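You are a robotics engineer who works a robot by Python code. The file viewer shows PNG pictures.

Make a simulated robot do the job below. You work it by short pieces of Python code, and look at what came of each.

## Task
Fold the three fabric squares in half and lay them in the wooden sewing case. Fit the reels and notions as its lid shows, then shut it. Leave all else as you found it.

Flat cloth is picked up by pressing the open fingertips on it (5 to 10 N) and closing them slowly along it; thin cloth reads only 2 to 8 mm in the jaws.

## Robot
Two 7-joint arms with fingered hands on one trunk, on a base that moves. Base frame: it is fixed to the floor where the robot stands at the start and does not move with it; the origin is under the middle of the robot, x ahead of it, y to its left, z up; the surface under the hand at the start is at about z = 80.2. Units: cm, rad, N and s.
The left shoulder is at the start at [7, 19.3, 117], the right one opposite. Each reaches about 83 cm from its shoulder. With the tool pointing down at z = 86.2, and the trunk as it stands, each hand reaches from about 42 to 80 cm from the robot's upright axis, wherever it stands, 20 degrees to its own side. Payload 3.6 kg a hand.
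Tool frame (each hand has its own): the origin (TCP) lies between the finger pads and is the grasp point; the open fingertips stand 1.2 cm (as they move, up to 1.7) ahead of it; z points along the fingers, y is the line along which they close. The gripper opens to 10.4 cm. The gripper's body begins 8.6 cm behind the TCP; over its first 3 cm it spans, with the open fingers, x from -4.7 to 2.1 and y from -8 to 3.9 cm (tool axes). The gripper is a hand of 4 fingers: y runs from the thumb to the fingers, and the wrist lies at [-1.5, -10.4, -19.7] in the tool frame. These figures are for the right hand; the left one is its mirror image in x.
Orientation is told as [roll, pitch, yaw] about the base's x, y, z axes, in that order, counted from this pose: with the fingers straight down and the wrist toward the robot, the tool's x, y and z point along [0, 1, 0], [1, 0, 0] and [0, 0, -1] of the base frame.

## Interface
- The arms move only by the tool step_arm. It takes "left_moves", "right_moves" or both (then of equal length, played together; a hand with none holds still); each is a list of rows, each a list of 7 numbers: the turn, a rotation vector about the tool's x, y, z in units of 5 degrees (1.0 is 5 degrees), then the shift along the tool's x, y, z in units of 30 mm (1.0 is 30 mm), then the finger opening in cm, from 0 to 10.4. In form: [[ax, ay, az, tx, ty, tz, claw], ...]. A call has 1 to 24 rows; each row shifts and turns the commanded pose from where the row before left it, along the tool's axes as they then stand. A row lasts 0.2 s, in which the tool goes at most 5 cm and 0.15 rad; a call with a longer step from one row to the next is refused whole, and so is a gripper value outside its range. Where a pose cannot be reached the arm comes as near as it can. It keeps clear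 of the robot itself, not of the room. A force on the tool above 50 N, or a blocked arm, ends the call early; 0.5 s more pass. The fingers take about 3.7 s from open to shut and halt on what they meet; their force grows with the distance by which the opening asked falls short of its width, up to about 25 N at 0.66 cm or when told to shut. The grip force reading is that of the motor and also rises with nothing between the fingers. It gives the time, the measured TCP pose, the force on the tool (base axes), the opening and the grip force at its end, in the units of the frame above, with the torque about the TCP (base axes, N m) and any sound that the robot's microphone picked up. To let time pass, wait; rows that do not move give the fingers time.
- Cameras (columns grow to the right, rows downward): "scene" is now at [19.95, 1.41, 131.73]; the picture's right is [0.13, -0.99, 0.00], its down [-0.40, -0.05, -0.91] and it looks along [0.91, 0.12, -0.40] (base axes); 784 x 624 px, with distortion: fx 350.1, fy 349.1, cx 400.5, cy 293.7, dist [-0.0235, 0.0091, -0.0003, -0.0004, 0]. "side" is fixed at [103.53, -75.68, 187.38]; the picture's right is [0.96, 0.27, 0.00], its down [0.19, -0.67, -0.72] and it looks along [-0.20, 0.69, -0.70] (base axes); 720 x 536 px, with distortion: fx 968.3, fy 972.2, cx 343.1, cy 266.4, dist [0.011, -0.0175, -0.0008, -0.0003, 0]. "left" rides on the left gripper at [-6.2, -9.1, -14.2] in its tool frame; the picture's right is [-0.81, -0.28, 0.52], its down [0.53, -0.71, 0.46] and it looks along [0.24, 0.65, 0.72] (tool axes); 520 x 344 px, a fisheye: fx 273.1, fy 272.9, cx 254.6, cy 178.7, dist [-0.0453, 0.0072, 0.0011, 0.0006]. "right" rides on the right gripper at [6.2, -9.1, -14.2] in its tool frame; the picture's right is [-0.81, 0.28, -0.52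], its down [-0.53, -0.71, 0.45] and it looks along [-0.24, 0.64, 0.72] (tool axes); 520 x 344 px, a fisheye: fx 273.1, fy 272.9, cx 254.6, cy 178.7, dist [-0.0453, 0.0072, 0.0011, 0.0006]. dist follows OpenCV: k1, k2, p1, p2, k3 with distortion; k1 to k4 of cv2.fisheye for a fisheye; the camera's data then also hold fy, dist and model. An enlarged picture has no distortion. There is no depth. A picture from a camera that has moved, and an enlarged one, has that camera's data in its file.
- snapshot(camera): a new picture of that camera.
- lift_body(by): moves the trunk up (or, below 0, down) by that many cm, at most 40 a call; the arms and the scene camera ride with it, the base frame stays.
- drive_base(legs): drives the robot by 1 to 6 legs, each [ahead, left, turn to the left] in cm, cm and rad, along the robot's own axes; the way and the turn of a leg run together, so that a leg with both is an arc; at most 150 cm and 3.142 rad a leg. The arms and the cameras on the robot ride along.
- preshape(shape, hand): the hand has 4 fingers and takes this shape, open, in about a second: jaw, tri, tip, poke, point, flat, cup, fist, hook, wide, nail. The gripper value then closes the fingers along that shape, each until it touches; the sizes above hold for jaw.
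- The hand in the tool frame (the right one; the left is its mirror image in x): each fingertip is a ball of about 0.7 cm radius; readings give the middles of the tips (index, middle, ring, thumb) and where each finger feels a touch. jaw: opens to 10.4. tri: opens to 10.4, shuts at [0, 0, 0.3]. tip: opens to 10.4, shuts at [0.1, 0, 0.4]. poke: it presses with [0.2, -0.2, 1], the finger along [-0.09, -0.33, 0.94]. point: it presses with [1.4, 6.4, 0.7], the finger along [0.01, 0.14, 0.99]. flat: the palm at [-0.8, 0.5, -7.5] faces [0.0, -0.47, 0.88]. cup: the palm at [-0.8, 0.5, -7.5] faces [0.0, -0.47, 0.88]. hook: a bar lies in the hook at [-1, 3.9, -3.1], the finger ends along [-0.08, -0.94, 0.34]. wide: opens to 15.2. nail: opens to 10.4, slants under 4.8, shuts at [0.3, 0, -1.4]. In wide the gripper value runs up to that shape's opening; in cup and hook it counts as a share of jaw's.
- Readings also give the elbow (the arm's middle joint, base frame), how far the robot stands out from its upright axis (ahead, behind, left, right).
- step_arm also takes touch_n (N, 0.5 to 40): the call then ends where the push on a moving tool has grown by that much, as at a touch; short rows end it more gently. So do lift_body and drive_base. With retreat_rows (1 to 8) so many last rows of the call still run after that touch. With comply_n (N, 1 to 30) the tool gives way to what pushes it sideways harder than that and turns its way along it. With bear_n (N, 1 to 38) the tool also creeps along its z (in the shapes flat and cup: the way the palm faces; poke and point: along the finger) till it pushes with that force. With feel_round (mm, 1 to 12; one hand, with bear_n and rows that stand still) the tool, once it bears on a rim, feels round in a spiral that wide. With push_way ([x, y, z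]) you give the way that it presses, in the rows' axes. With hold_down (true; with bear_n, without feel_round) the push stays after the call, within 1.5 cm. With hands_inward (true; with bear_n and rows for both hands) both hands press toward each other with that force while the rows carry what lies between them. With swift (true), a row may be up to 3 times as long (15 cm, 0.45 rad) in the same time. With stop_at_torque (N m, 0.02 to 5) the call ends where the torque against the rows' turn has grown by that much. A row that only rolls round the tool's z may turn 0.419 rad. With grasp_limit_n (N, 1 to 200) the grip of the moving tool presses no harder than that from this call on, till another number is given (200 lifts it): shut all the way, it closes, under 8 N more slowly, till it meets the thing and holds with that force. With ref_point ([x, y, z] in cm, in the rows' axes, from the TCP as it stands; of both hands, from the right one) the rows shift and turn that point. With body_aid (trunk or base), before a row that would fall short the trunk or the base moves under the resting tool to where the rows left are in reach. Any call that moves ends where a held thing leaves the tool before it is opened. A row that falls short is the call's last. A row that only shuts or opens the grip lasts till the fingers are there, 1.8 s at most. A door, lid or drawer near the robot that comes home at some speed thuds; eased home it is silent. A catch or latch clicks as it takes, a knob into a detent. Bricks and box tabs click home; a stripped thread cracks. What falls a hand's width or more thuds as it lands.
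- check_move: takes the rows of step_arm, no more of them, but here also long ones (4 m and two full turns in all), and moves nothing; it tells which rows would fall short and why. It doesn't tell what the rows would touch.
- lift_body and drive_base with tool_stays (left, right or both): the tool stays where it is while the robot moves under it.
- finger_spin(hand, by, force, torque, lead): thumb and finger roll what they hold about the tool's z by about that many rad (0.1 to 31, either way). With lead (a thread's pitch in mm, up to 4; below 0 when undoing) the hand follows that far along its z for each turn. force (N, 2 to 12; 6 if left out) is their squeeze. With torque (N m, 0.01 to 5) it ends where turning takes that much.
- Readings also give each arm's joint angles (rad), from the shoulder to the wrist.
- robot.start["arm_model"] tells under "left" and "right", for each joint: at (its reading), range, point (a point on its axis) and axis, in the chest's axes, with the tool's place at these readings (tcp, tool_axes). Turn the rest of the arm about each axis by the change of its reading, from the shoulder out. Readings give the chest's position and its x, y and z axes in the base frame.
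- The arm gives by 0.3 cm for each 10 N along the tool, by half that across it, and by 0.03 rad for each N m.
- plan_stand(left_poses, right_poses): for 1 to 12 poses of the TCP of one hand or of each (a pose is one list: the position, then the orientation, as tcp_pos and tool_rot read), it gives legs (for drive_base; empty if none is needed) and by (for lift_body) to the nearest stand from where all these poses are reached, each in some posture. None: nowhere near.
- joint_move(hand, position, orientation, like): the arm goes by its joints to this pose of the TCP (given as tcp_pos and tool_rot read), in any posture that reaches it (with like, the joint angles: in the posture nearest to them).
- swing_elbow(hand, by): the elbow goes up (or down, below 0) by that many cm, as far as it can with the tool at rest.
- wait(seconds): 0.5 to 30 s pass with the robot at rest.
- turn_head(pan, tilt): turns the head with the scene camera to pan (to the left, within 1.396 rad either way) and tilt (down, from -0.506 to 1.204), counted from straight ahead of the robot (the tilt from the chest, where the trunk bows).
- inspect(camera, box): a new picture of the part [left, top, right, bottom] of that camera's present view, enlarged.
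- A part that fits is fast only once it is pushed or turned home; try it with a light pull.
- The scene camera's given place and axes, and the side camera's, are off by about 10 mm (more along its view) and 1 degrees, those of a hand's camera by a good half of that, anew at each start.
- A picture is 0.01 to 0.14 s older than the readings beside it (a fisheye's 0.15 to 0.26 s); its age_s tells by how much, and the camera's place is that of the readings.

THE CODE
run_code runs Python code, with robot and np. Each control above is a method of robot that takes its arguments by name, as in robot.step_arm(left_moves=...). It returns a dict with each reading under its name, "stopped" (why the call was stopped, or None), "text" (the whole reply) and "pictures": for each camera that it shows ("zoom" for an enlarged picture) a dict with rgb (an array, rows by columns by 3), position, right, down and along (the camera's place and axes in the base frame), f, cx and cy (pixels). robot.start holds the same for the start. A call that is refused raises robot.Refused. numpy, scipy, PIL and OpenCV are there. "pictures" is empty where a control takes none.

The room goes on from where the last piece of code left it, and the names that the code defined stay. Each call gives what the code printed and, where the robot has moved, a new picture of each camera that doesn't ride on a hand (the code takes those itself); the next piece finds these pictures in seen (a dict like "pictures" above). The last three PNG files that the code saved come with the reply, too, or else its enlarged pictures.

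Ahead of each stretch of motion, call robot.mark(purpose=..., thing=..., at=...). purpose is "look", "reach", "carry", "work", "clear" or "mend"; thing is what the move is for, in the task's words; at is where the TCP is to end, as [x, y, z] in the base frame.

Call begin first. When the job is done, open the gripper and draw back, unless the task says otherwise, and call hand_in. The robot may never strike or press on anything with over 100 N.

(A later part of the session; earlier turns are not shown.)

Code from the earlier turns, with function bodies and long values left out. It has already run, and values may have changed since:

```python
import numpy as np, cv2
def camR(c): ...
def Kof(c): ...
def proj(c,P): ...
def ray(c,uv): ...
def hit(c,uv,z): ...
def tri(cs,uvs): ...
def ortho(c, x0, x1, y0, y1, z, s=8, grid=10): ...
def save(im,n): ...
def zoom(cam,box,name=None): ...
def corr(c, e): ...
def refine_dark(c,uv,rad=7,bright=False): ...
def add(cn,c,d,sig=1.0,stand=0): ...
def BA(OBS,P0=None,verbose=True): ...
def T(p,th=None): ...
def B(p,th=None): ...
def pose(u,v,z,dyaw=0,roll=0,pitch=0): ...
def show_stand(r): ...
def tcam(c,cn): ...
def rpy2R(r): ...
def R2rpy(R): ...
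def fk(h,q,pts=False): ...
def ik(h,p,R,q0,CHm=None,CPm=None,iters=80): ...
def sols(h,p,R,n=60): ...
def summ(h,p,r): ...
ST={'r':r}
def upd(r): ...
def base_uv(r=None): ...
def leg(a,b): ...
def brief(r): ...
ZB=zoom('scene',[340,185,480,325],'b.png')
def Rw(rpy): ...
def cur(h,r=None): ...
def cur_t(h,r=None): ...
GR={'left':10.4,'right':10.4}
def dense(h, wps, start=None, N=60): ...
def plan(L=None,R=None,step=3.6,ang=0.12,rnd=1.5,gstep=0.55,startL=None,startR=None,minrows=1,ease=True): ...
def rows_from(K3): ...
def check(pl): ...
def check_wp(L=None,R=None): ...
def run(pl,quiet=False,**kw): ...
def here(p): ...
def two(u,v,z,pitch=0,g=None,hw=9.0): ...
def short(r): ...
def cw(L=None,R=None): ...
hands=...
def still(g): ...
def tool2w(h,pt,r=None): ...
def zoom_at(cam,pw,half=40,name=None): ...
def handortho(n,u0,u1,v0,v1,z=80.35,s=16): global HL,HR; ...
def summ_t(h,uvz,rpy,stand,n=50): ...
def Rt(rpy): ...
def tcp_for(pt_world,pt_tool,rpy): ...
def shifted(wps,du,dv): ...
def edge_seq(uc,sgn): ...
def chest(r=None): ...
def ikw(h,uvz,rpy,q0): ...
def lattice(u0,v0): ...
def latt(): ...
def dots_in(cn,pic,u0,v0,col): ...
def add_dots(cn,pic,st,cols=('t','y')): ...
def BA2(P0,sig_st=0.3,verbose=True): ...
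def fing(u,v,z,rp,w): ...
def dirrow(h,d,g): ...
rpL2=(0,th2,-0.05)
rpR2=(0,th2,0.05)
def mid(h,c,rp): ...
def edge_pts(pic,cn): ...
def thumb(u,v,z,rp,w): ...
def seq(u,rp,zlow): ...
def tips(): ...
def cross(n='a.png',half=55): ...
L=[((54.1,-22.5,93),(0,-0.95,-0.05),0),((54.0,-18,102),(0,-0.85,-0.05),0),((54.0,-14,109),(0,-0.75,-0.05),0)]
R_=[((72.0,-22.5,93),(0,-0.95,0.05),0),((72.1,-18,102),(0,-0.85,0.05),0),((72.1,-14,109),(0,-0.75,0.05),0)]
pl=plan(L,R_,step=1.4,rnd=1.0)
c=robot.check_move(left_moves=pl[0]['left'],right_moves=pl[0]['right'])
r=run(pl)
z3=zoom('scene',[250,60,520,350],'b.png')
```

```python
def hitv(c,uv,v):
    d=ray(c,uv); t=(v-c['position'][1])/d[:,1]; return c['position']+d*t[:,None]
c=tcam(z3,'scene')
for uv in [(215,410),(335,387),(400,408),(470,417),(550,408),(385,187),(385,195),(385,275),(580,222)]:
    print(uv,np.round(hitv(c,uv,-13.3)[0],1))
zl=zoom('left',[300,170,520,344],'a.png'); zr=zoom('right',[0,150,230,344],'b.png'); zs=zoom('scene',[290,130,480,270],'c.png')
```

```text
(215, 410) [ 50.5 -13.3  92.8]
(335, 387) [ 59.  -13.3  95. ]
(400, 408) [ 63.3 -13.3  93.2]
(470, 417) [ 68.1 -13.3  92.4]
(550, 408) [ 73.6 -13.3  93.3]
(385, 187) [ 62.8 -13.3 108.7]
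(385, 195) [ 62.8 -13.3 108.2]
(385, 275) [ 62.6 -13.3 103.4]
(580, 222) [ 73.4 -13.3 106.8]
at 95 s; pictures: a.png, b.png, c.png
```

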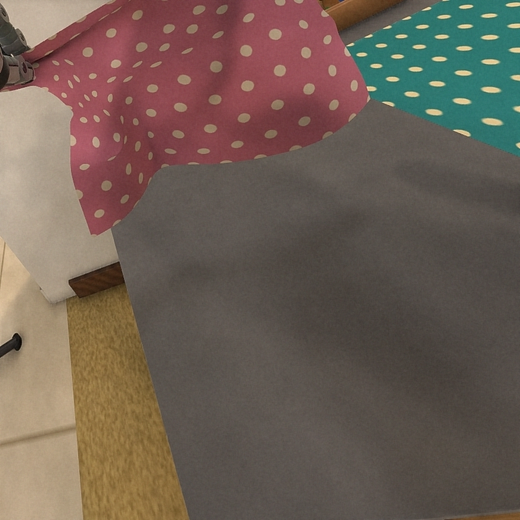

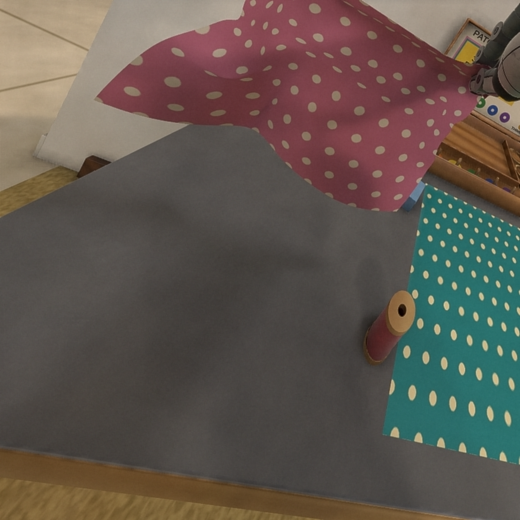

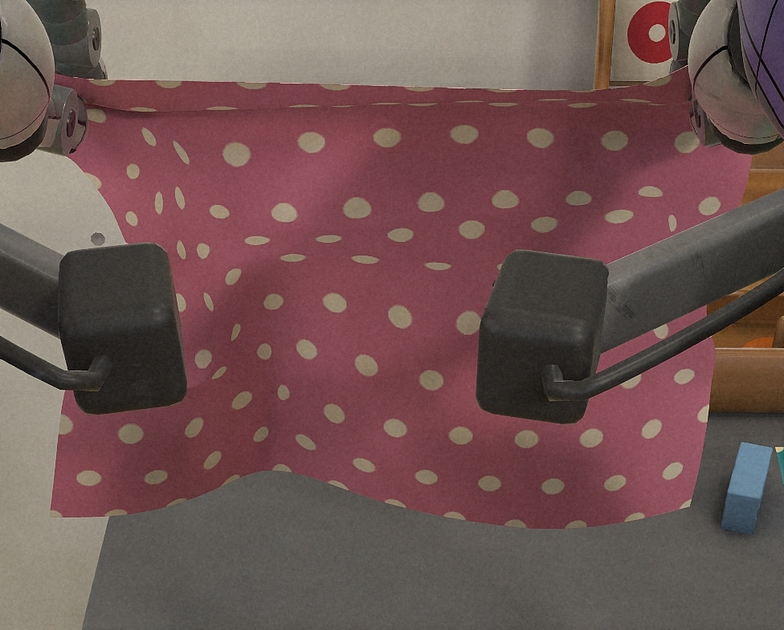

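```python
cs=[tcam(zs,'scene'),tcam(zl,'left'),tcam(zr,'right')]
for a in [((50,516),(92,234),(96,99)),((690,508),(369,100),(397,210)),((273,470),(163,165),(258,128))]:
    p,e=tri(cs,a); print(np.round(p,2),e)
zl=zoom_at('left',B([62,-13,105]),75,'a.png'); zr=zoom_at('right',B([63,-13,105]),75,'b.png'); zsd=zoom('side',[0,396,180,536],'c.png')
```

```text
[ 50.97 -14.81  94.06] [0.05, 0.09, 0.11]
[ 73.92 -10.9   91.28] [0.06, 0.1, 0.06]
[ 58.29 -10.23  92.42] [0.18, 0.11, 0.09]
at 101 s; pictures: a.png, b.png, c.png
```

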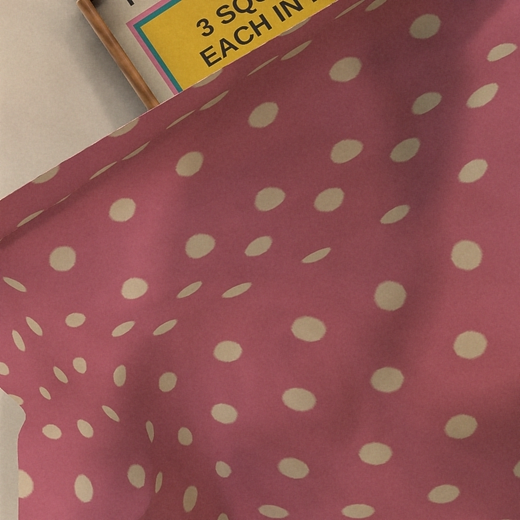

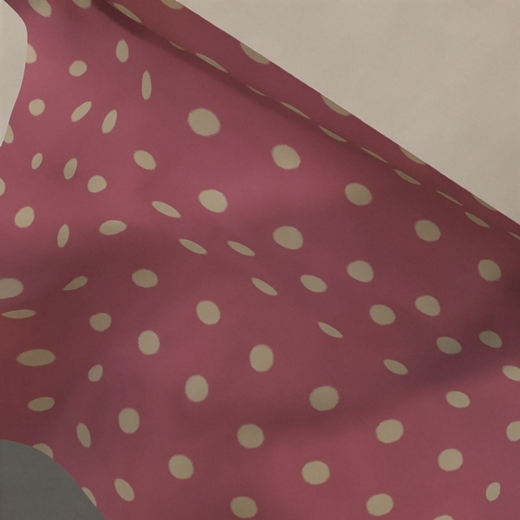

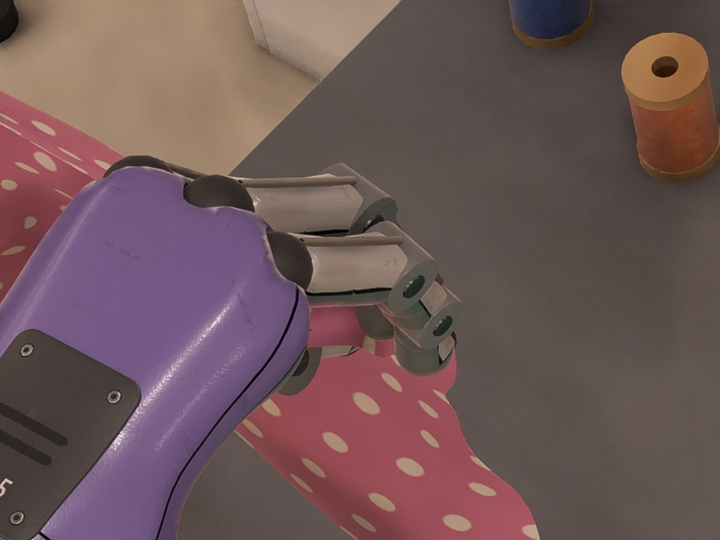

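```python
r=upd(robot.wait(seconds=5)); brief(r)
zs_b=zoom('scene',[290,130,480,270])
ov=zs['rgb'].copy(); ov[...,0]=zs_b['rgb'][...,1]; ov[...,2]=zs['rgb'][...,1]
save(ov,'a.png'); save(zs_b['rgb'],'b.png')
```

```text
t=109.6 stopped=None base=[ 64.826 -71.198   1.585]
 l uvz=[ 54.   -13.87 108.95] rpy=[ 0.002 -0.747 -0.049] F=[ 1.2 -1.5 -1.3] w=0.00 gf=10.2 elbow=[ 37. -46.  94.] q=[ 1.09  0.31 -0.45  2.28 -0.06 -1.42  0.52]
 r uvz=[ 72.01 -13.91 108.95] rpy=[-0.007 -0.75   0.056] F=[-0.3 -0.3 -0.3] w=0.00 gf=10.0 elbow=[ 93. -43.  96.] q=[ 1.18  0.37 -0.61  2.27 -0.12 -1.48  0.68]
left_mean force: [0.77, -1.94, -1.41] | right_mean force: [-0.28, -0.12, -0.31] | chest position: [45.34, -80.54, 118.03]
at 110 s; pictures: scene, side, a.png, b.png
```

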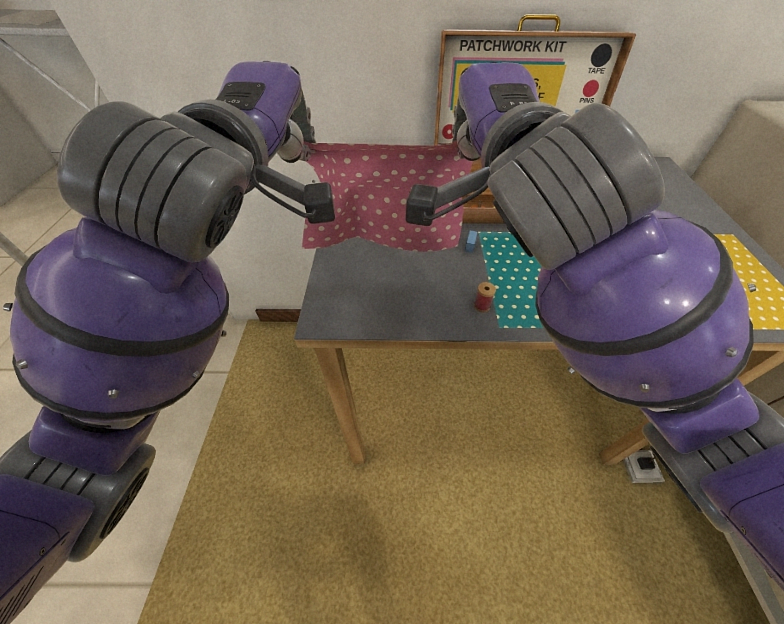

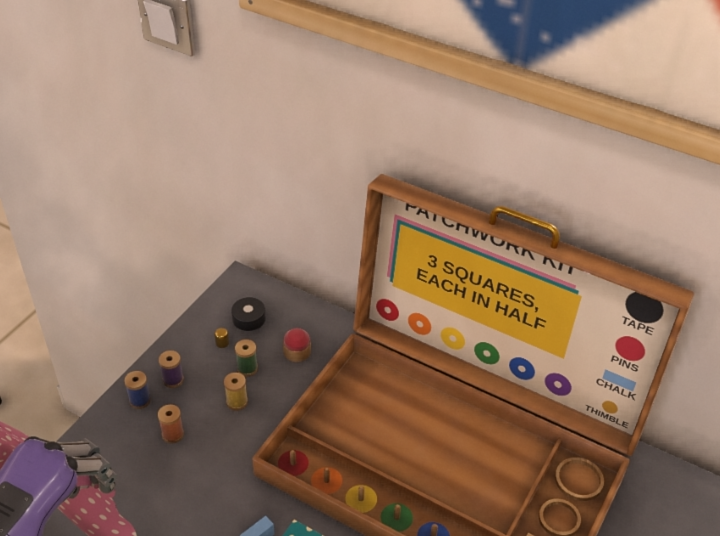

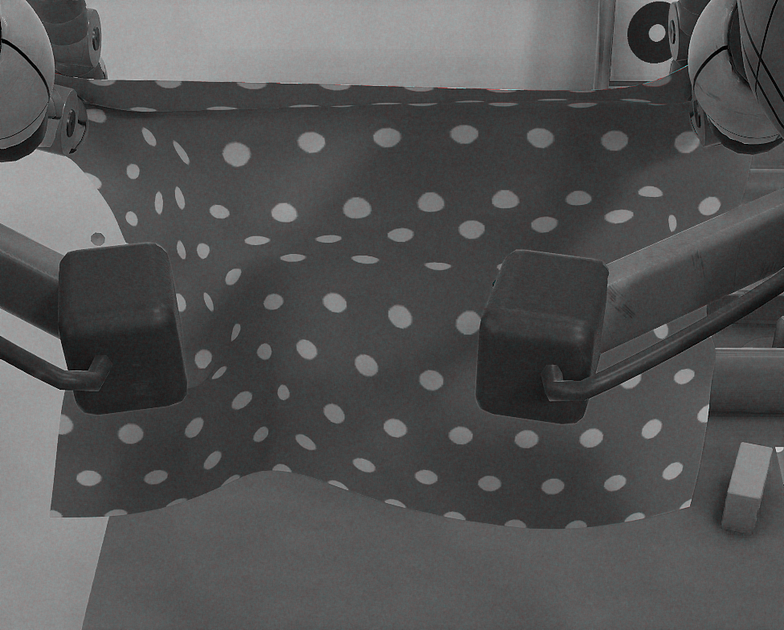

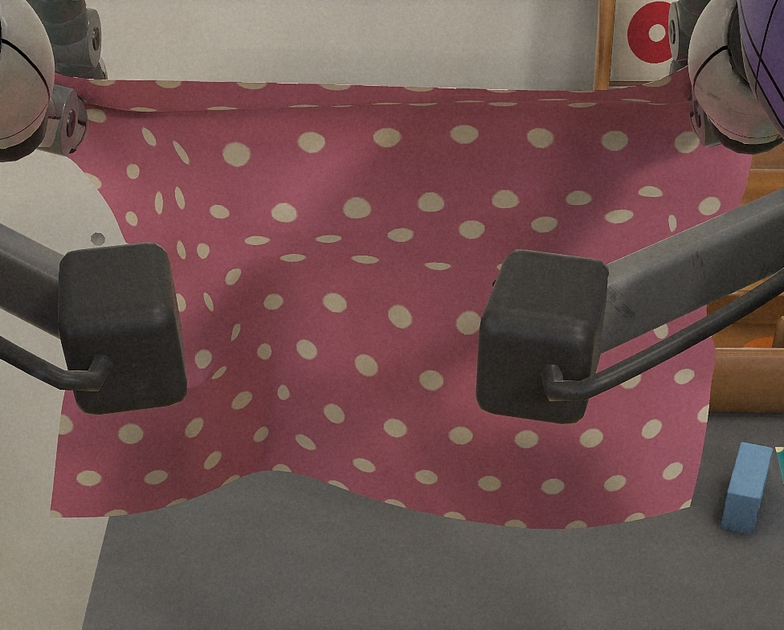

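```python
cs=[tcam(zs,'scene'),tcam(zl,'left'),tcam(zr,'right')]
rowsD={8:[((311,142),(122,209),(286,156)),((387,137),(189,163),(358,194))],7:[((284,212),(135,288),(213,200)),((357,208),(200,245),(288,237)),((430,202),(270,198),(360,271))],
6:[((328,239),(189,289),(240,248)),((400,235),(258,245),(314,283))],5:[((292,258),(165,327),(193,246)),((365,259),(237,290),(264,286)),((437,266),(316,255),(330,329))],
4:[((335,302),(228,351),(208,312)),((399,316),(308,329),(261,358))],3:[((366,365),(299,399),(196,388)),((431,379),(387,379),(250,435))],
11:[((337,86),(123,130),(335,107)),((418,89),(209,81),(413,158))],10:[((302,106),(103,170),(294,110)),((380,104),(180,119),(374,156))]}
for k,v in rowsD.items():
    print(k,[(np.round(tri(cs,a)[0],2).tolist(),max(tri(cs,a)[1])) for a in v])
```

```text
8 [([60.73, -12.63, 106.65], 0.06), ([62.95, -12.54, 106.77], 0.07)]
7 [([59.79, -12.92, 104.53], 0.11), ([61.98, -12.73, 104.59], 0.09), ([64.21, -12.71, 104.79], 0.1)]
6 [([61.05, -12.86, 103.63], 0.08), ([63.28, -12.76, 103.75], 0.07)]
5 [([59.9, -12.76, 102.91], 0.08), ([62.15, -12.81, 102.92], 0.09), ([64.4, -12.85, 102.74], 0.07)]
4 [([61.08, -12.38, 101.07], 0.1), ([63.18, -12.91, 100.92], 0.11)]
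3 [([62.0, -12.64, 98.85], 0.09), ([64.18, -13.21, 98.72], 0.1)]
11 [([61.69, -14.26, 109.1], 0.09), ([63.98, -14.28, 109.04], 0.09)]
10 [([60.73, -13.94, 108.36], 0.08), ([62.99, -13.95, 108.45], 0.14)]
at 110 s; pictures: none, as the robot has not moved
```

```python
import time
robot.mark(purpose='mend',thing='pink fabric square',at=list(B([53.2,-13.9,109])))
def Ft(h,r=None):
    r=r or ST['r']; return T(r.get(h+'_mean force',r[h+'_wrist_force']))
F0=[Ft('left'),Ft('right')]; ims=[zoom('scene',[295,135,385,205])['rgb']]
for i in range(3):
    t0=time.time()
    r=upd(robot.step_arm(left_moves=[dirrow('left',[-0.15,0,0],0)]*2+[still(0)]*3,right_moves=[dirrow('right',[0.15,0,0],0)]*2+[still(0)]*3))
    dF=[Ft('left')-F0[0],Ft('right')-F0[1]]; print(round(time.time()-t0,1),r['time_s'],r['stopped'],np.round(dF,2).tolist(),round(cur_t('right')[0][0]-cur_t('left')[0][0],2))
    ims.append(zoom('scene',[295,135,385,205])['rgb'])
    if (dF[0][0]-dF[1][0])/2>2.5 or r['stopped']: break
while len(ims)<4: ims.append(ims[-1]*0)
save(np.vstack([np.hstack(ims[:2]),np.hstack(ims[2:4])]),'a.png')
zs_b=zoom('scene',[290,130,480,270],'b.png')
```

```text
16.4 111.5 None [[0.32, -0.11, 0.41], [-0.42, 0.18, 0.24]] 18.63
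11.4 112.8 None [[1.24, 0.03, 0.31], [-1.48, 0.26, 0.09]] 19.16
7.0 113.9 None [[2.54, 0.03, 0.16], [-2.76, -0.07, 0.14]] 19.64
at 114 s; pictures: scene, side, a.png, b.png
```

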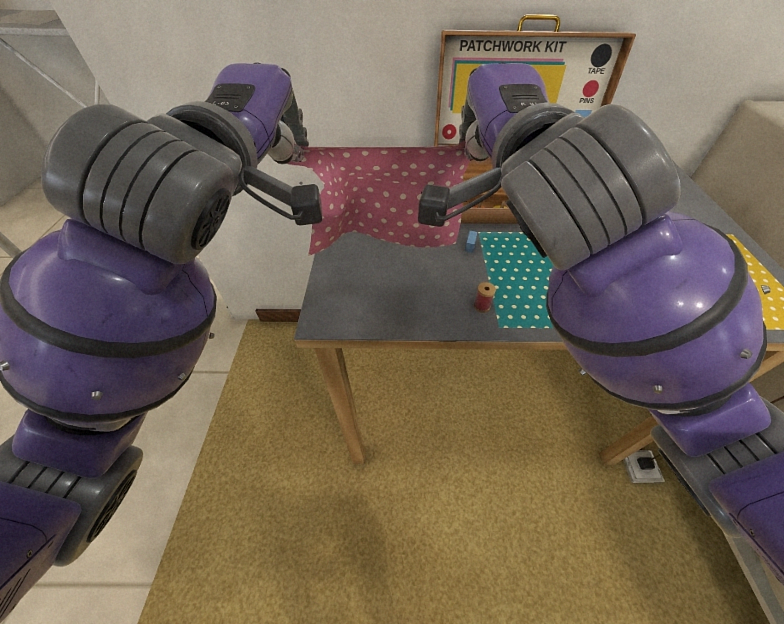

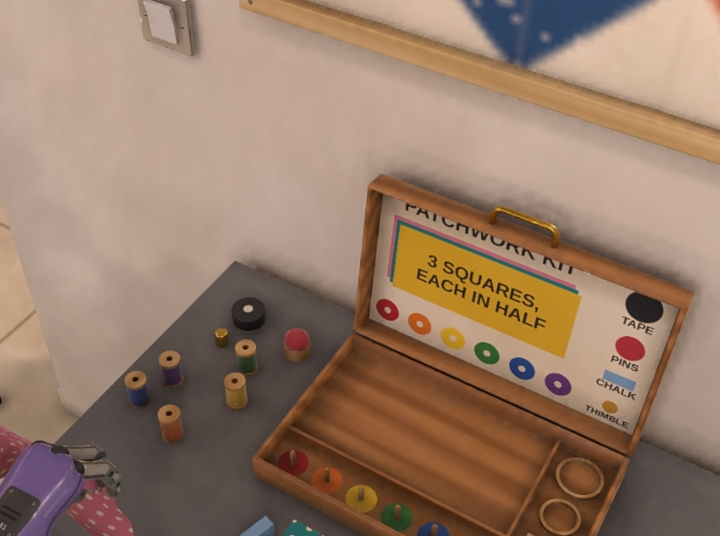

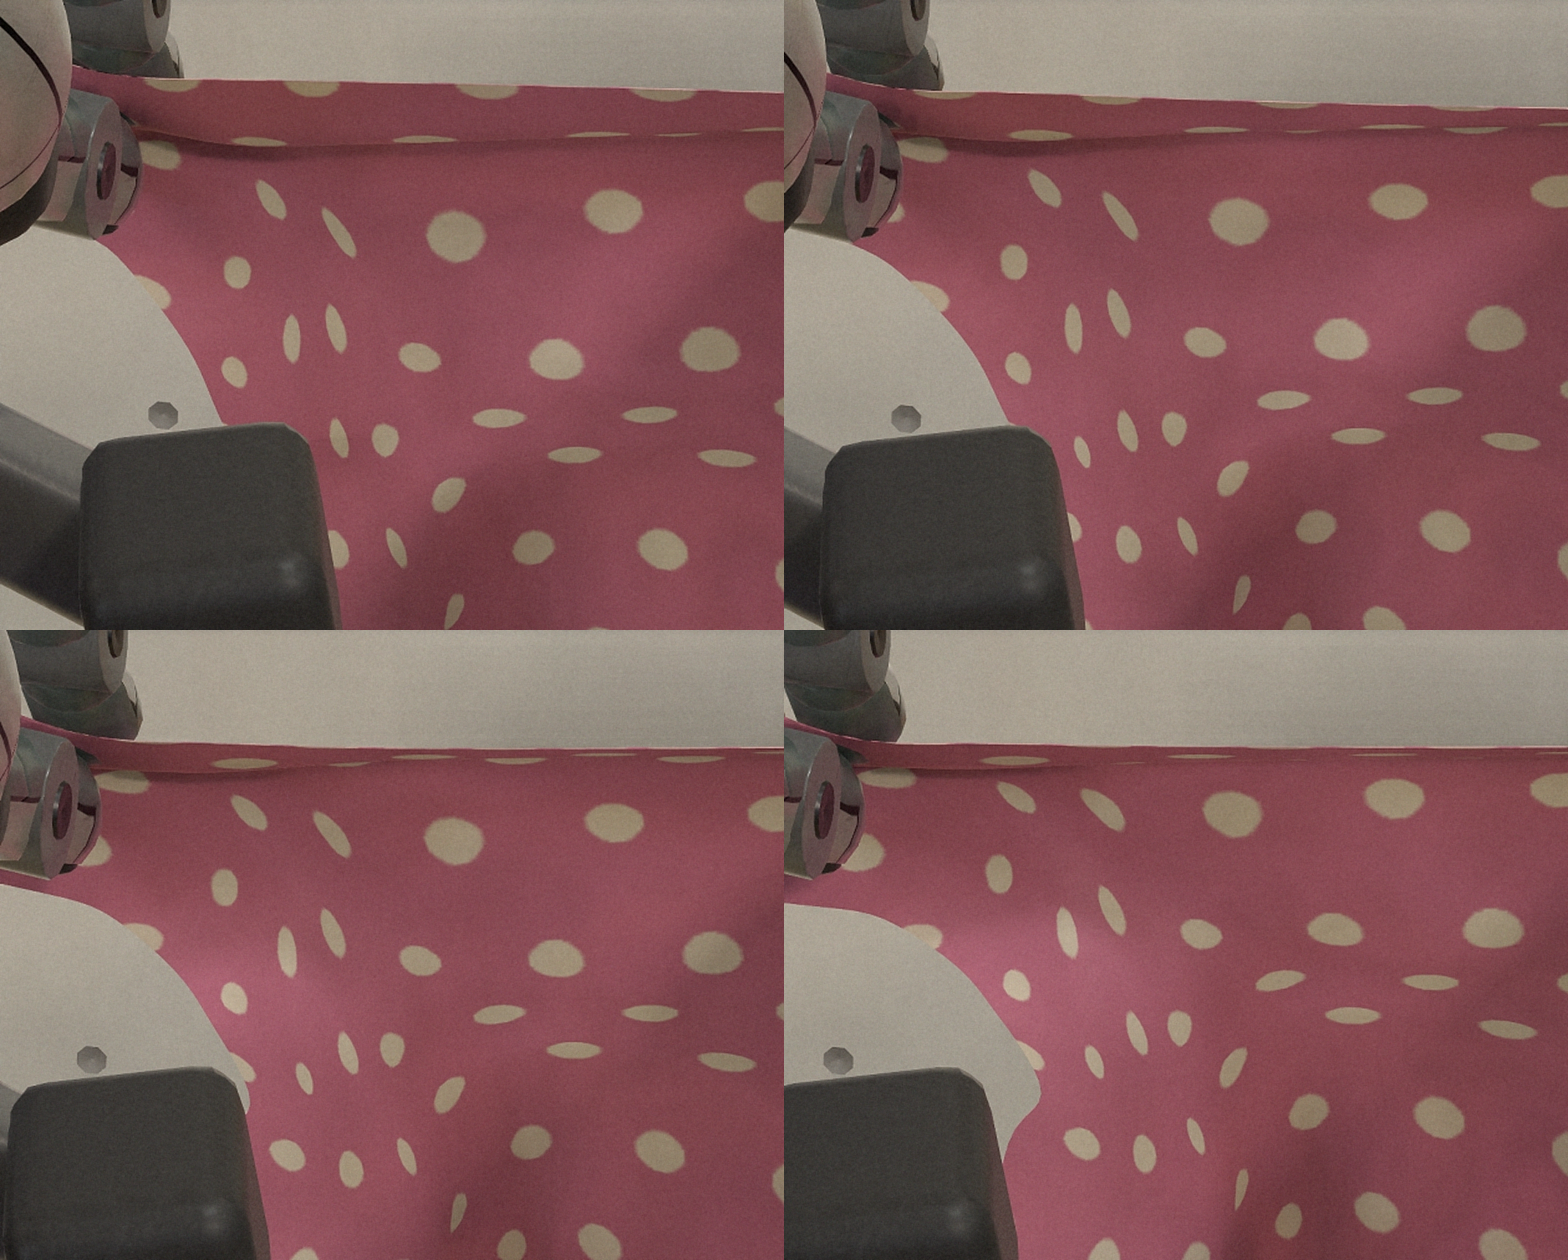

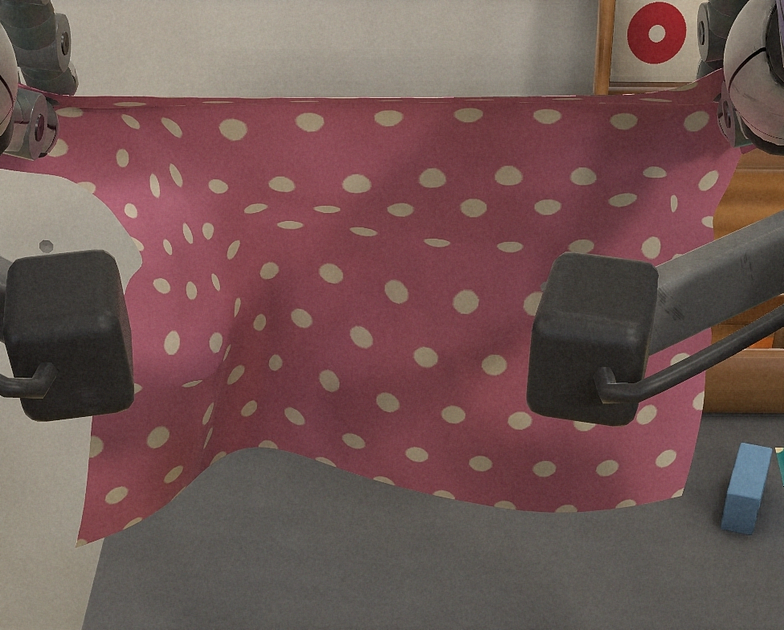

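```python
ims=[]
for d in (0.8,0.6):
    r=upd(robot.step_arm(left_moves=[dirrow('left',[d/3,0,0],0)]*3+[still(0)]*3,right_moves=[dirrow('right',[-d/3,0,0],0)]*3+[still(0)]*3))
    dF=[Ft('left')-F0[0],Ft('right')-F0[1]]; print(r['time_s'],r['stopped'],np.round(dF,2).tolist(),round(cur_t('right')[0][0]-cur_t('left')[0][0],2))
    ims.append(zoom('scene',[290,130,480,270])['rgb'])
save(ims[0],'a.png'); save(ims[1],'b.png')
```

```text
115.2 None [[-0.56, -0.08, 0.56], [0.47, -0.08, 0.26]] 18.21
116.8 None [[-0.65, -0.05, 0.25], [0.51, 0.07, 0.04]] 16.95
at 117 s; pictures: scene, side, a.png, b.png
```

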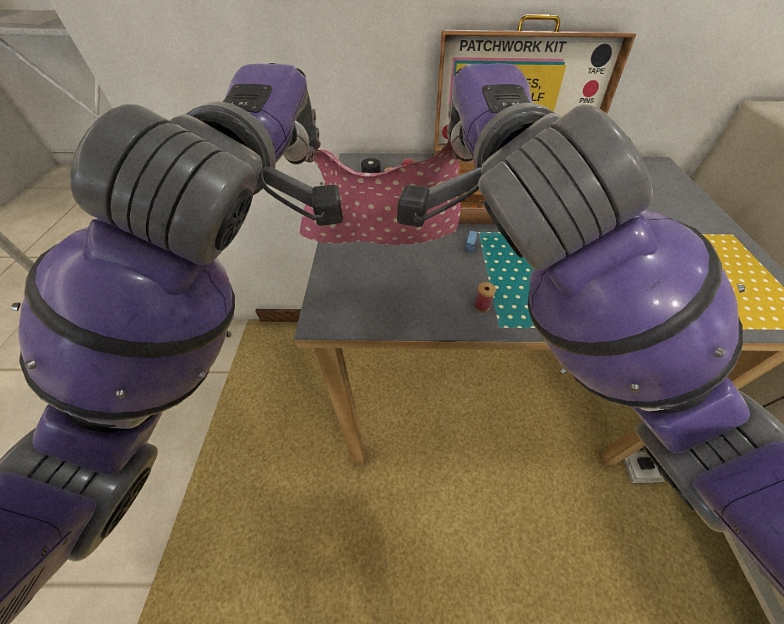

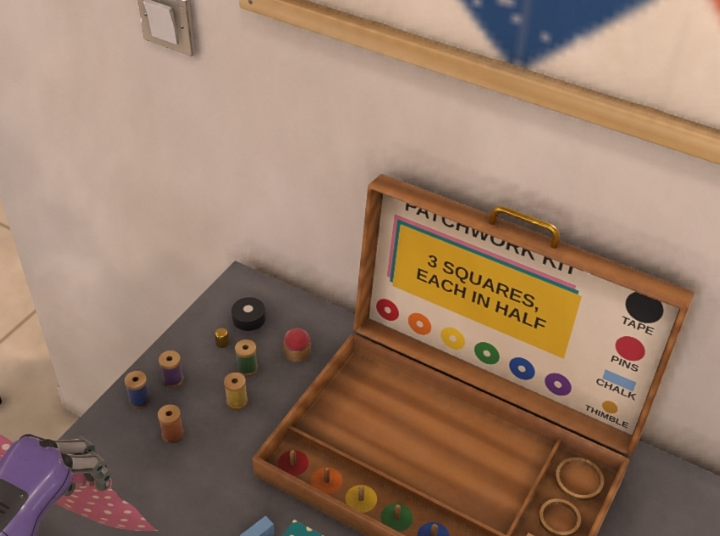

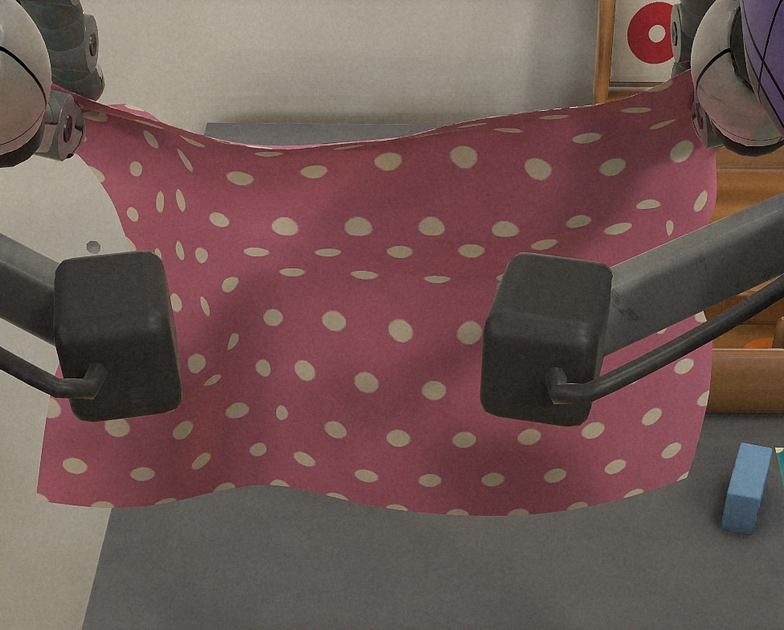

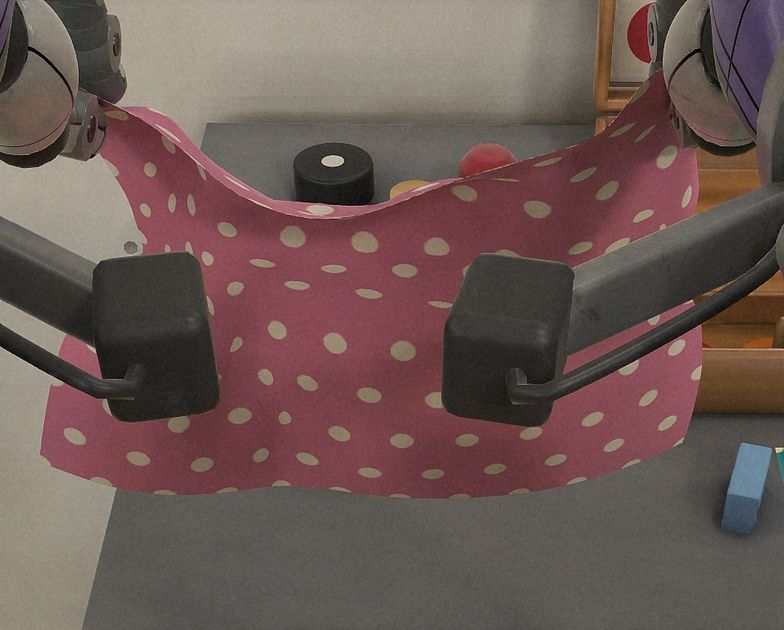

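```python
robot.mark(purpose='carry',thing='pink fabric square',at=list(B([81.9,15,106])))
L=[((58.2,-11,107),(0,-0.6,-0.05),0)]; R_=[((76.5,-11,107),(0,-0.6,0.05),0)]
r=run(plan(L,R_,step=1.0,rnd=0),quiet=True)
r=upd(robot.drive_base(legs=[leg(base_uv(),np.array([88.5,-46.5,np.pi/2]))])); brief(r)
hands('a.png'); zs=zoom('scene',[280,100,540,310],'b.png')
```

```text
t=122.7 stopped=None base=[ 88.697 -46.808   1.573]
 l uvz=[ 82.61  13.49 107.05] rpy=[ 0.    -0.595 -0.059] F=[ 0.8 -1.2 -0.7] w=0.00 gf=9.9 elbow=[ 63. -17.  96.] q=[ 1.24  0.24 -0.57  2.08 -0.03 -1.52  0.59]
 r uvz=[101.03  13.22 107.04] rpy=[ 0.003 -0.597  0.035] F=[ 0.2 -0.3 -0.4] w=0.00 gf=9.2 elbow=[120. -19.  97.] q=[ 1.21  0.44 -0.48  2.15  0.13 -1.47  0.61]
chest position: [74.63, -63.15, 118.04]
at 124 s; pictures: scene, side, a.png, b.png
```

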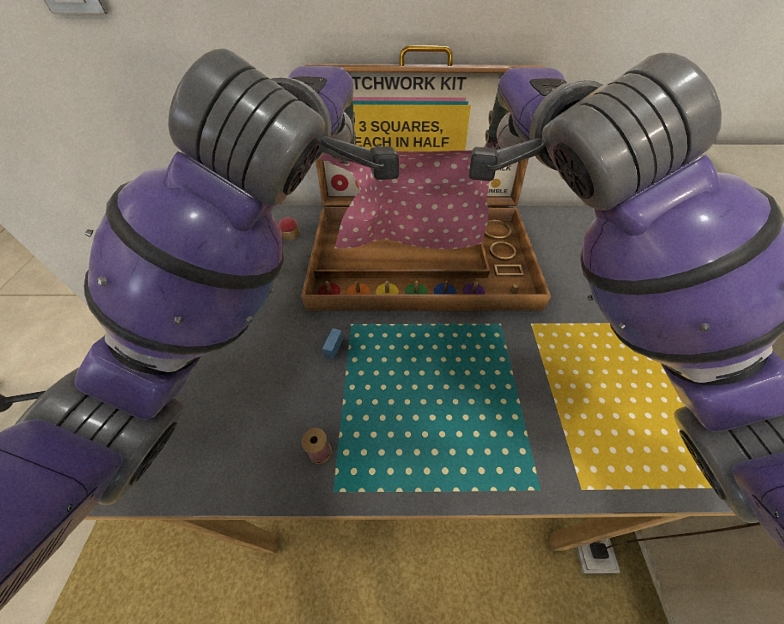

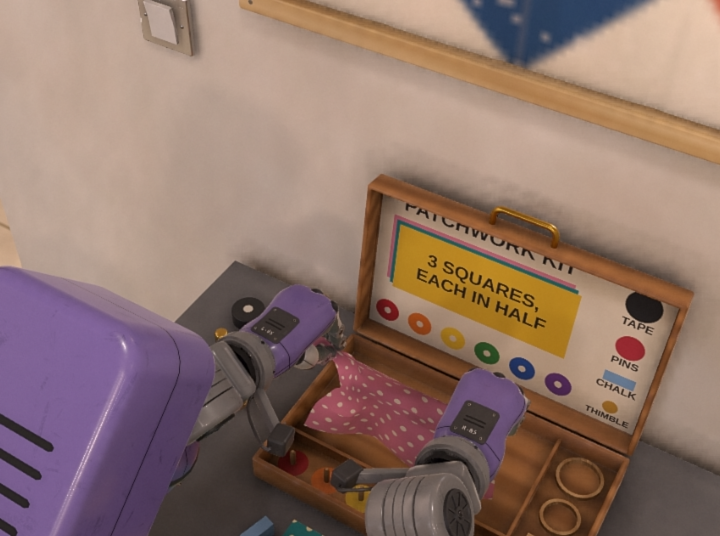

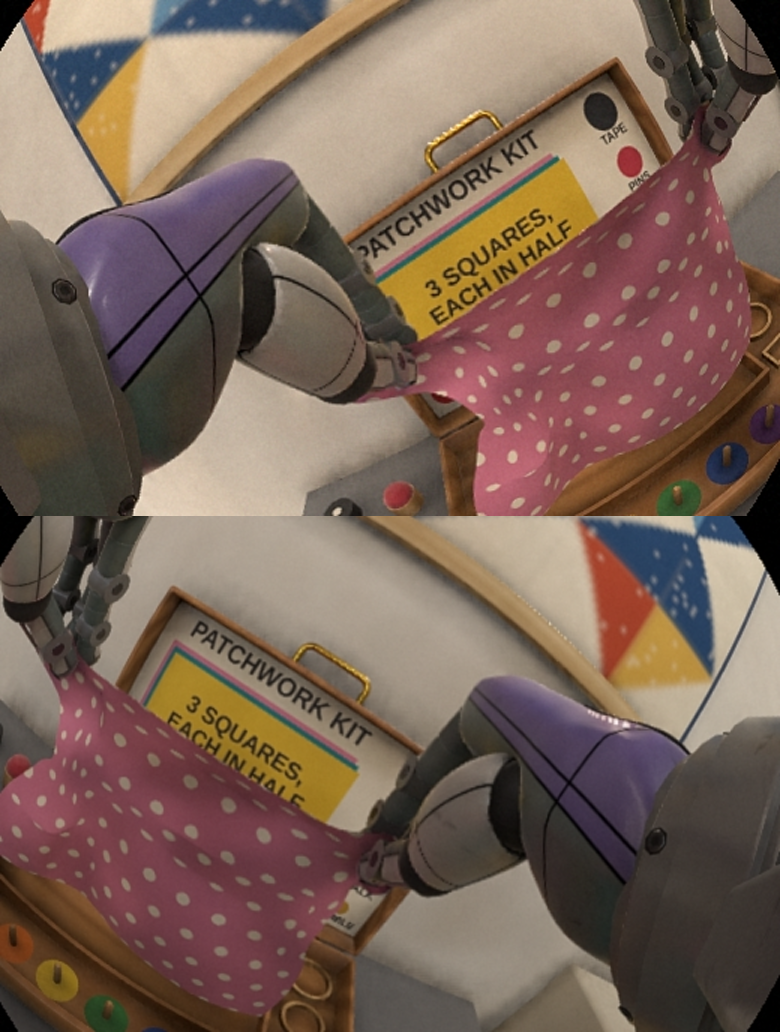

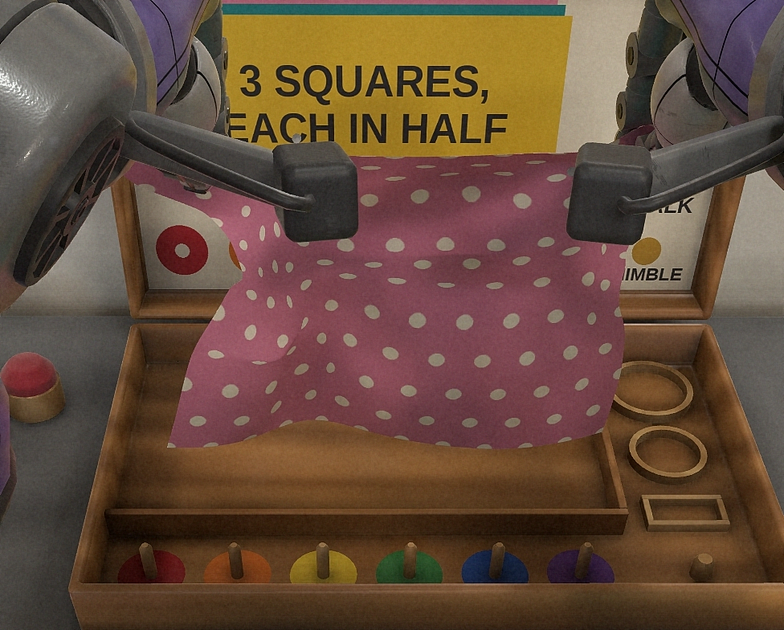

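```python
zl=zoom('left',[300,170,520,344],'a.png'); zr=zoom('right',[0,150,230,344],'b.png'); zd=zoom('side',[280,330,520,510],'c.png')
```

```text
at 126 s; pictures: a.png, b.png, c.png
```

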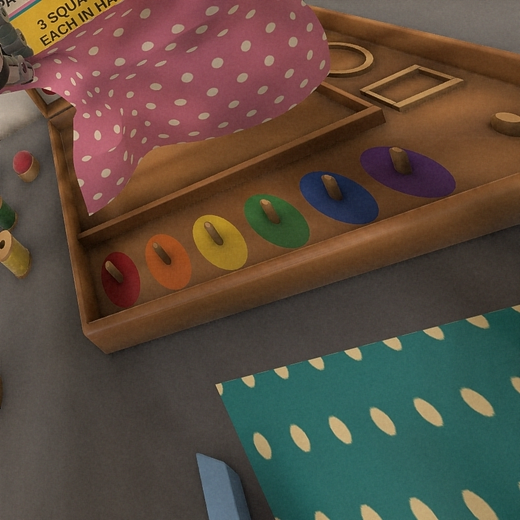

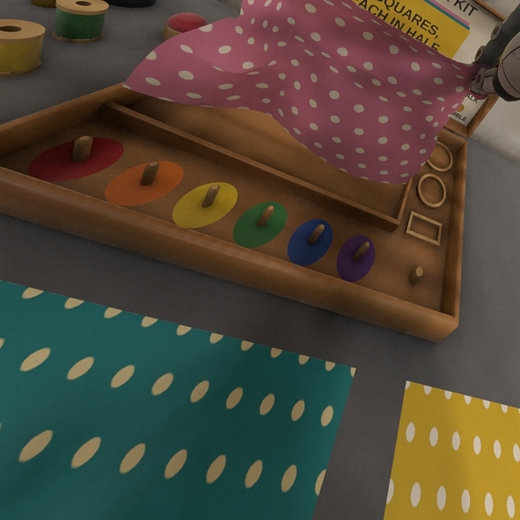

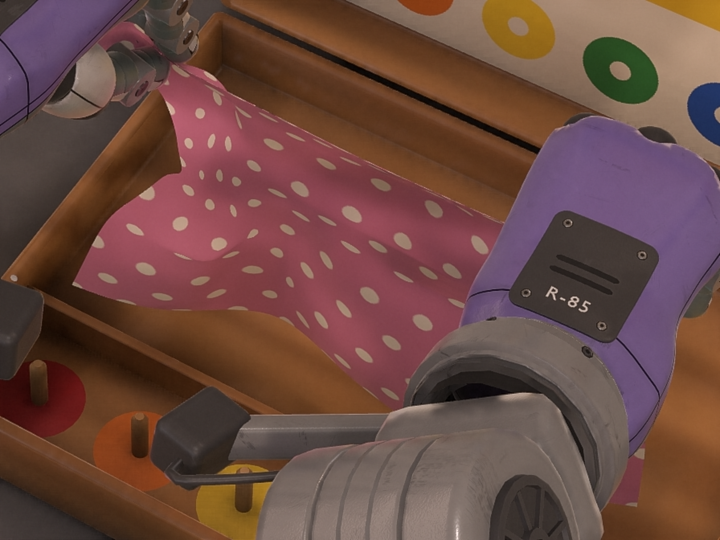

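```python
c4=[tcam(zs,'scene'),tcam(zl,'left'),tcam(zr,'right'),tcam(zd,'side')]
print(tri(c4,[(167,447),(89,215),(123,84),(73,284)]))
print(tri([c4[0],c4[2],c4[3]],[(603,432),(415,181),(639,506)]))
print(tri(c4,[(322,421),(168,144),(264,110),(272,315)]))
print(tri([c4[0],c4[2]],[(480,449),(340,165)]))
for n in ('flBL',): pass
print(np.round(hit(tcam(ZB,'scene'),(195,152),81.1),2),np.round(hit(tcam(ZB,'scene'),(175,92),84.4),2),np.round(hit(tcam(ZB,'scene'),(400,365),82.95),2),np.round(hit(tcam(ZB,'scene'),(400,373),82.95),2))
```

```text
(array([79.56674548, 11.92045595, 92.28948219]), [0.08, 0.05, 0.05, 0.09])
(array([103.02755671,  15.66451797,  90.53537945]), [0.51, 0.61, 0.14])
(array([87.67348128, 13.93767015, 92.97927278]), [0.62, 0.67, 0.24, 0.51])
(array([95.79294916, 14.85877887, 89.6310351 ]), [0.2, 0.2])
[[74.07 33.25 81.1 ]] [[73.35 33.41 84.4 ]] [[83.56 16.76 82.95]] [[83.55 16.3  82.95]]
at 126 s; pictures: none, as the robot has not moved
```

```python
robot.mark(purpose='work',thing='pink fabric square',at=list(B([80.9,28,87.5])))
def LR(u,vl,zl,vr,zr,p,d=18.3,g=0,yw=0.05):
    hw=np.sqrt(d*d-(vl-vr)**2-(zl-zr)**2)/2
    return ((u-hw,vl,zl),(0,p,-yw),g),((u+hw,vr,zr),(0,p,yw),g)
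seq=[LR(90.1,19.5,101.5,18.0,103,-0.55),LR(90.1,20.3,96,18.6,98,-0.5),LR(90.1,23.6,92.6,22.6,94,-0.45),LR(90.1,27.6,88.6,27.2,89.5,-0.4)]
pl=plan([s[0] for s in seq],[s[1] for s in seq],step=1.3,rnd=0.6)
c=robot.check_move(left_moves=pl[0]['left'],right_moves=pl[0]['right']); short(c)
if 'short' not in c['text']:
    r=run(pl); hands('a.png'); zs=zoom('scene',[290,170,560,330],'b.png'); zd=zoom('side',[280,330,600,536],'c.png')
```

```text
every row is in reach
t=131.0 stopped=None base=[ 88.718 -46.772   1.573]
 l uvz=[81.03 27.66 88.59] rpy=[-0.002 -0.4   -0.049] F=[ 0.5 -0.7 -0.6] w=0.00 gf=10.3 elbow=[ 66. -15.  98.] q=[ 1.34  0.17 -0.66  1.17  0.06 -0.89  0.61]
 r uvz=[99.24 27.15 89.51] rpy=[ 0.005 -0.405  0.051] F=[ 0.1 -0.2  0.1] w=0.00 gf=9.9 elbow=[113. -16.  98.] q=[ 1.29  0.23 -0.58  1.26  0.12 -0.91  0.52]
left joints allow a turn about the tool's z of: [1.222, -1.222] | right joints allow a turn about the tool's z of: [1.396, -1.222] | chest position: [74.7, -63.1, 118.07]
at 133 s; pictures: scene, side, a.png, b.png, c.png
```

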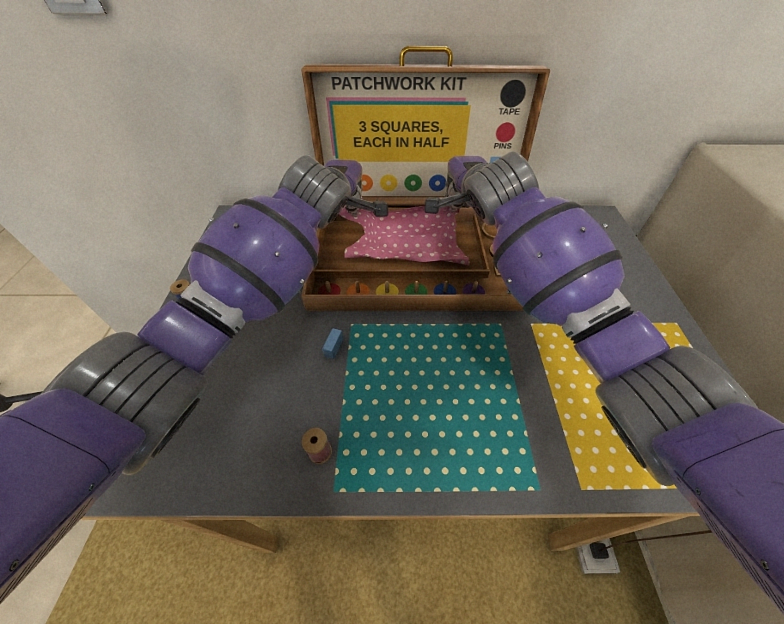

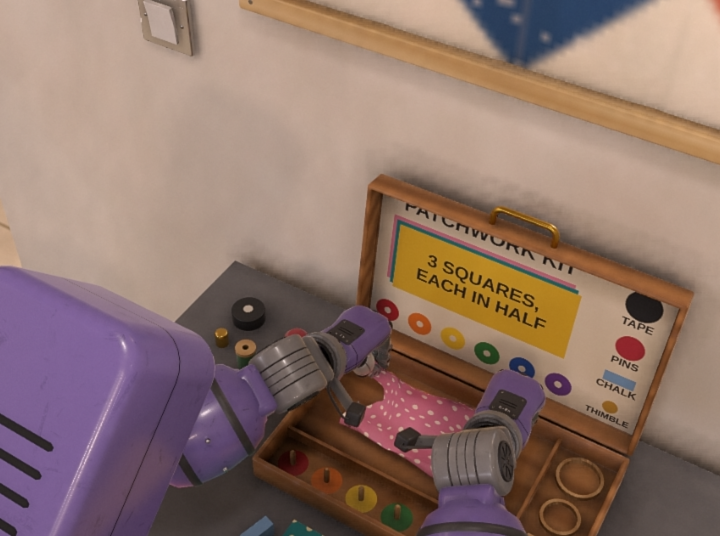

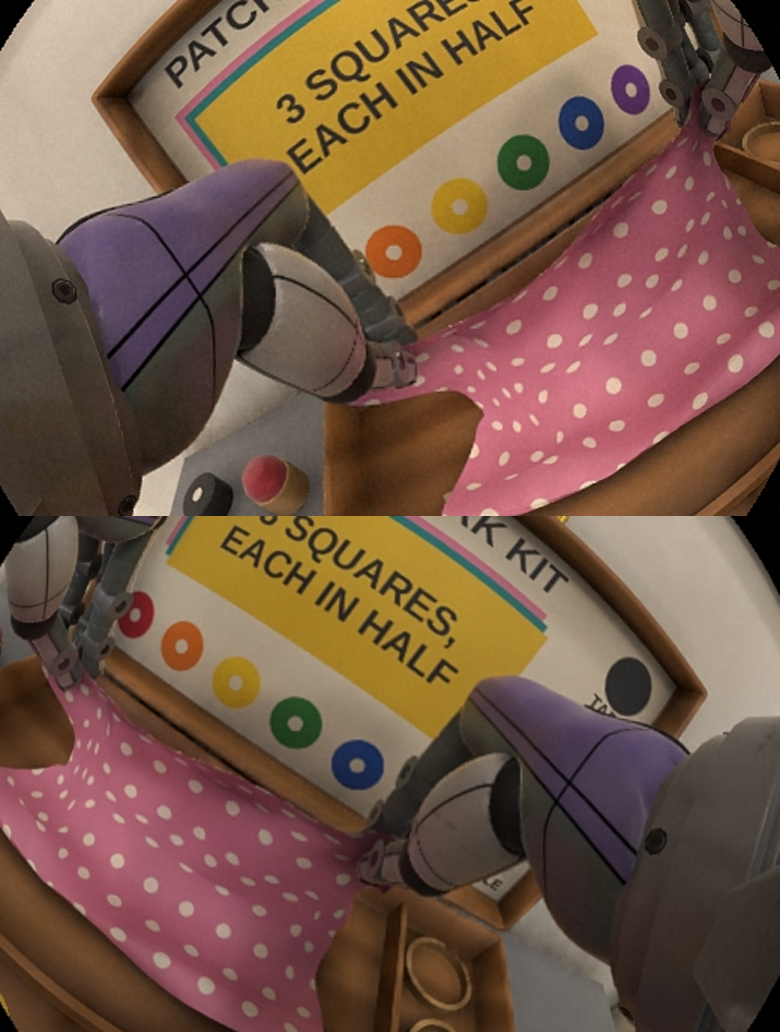

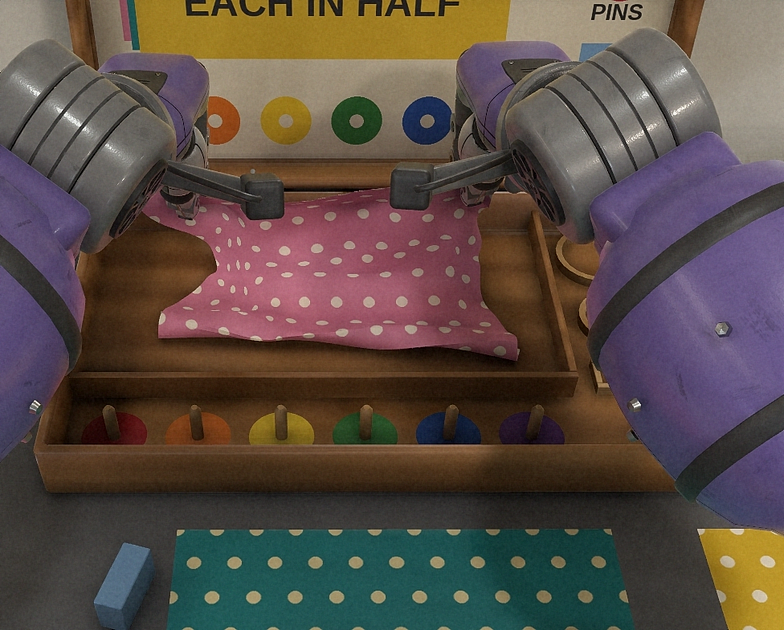

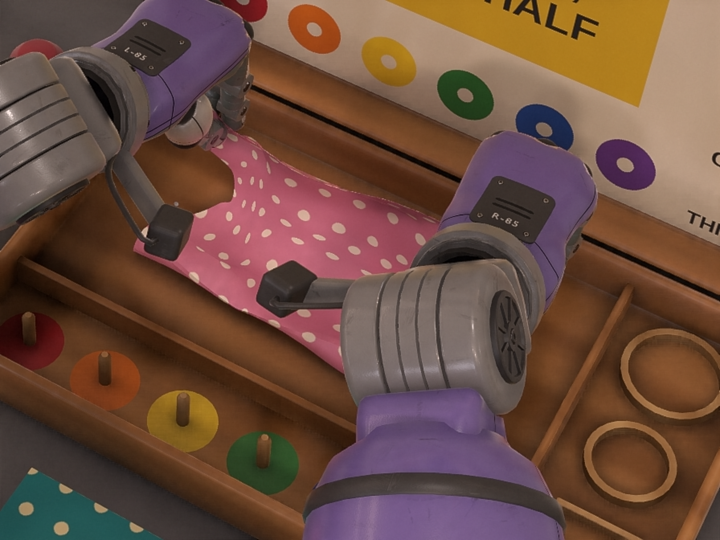

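```python
zs=zoom('scene',[330,195,490,285],'a.png')
zl=zoom('left',[290,150,520,344]); zr=zoom('right',[0,120,240,344]); save(np.hstack([zl['rgb'],zr['rgb']]),'b.png')
zd=zoom('side',[325,380,455,510],'c.png')
```

```text
at 133 s; pictures: a.png, b.png, c.png
```

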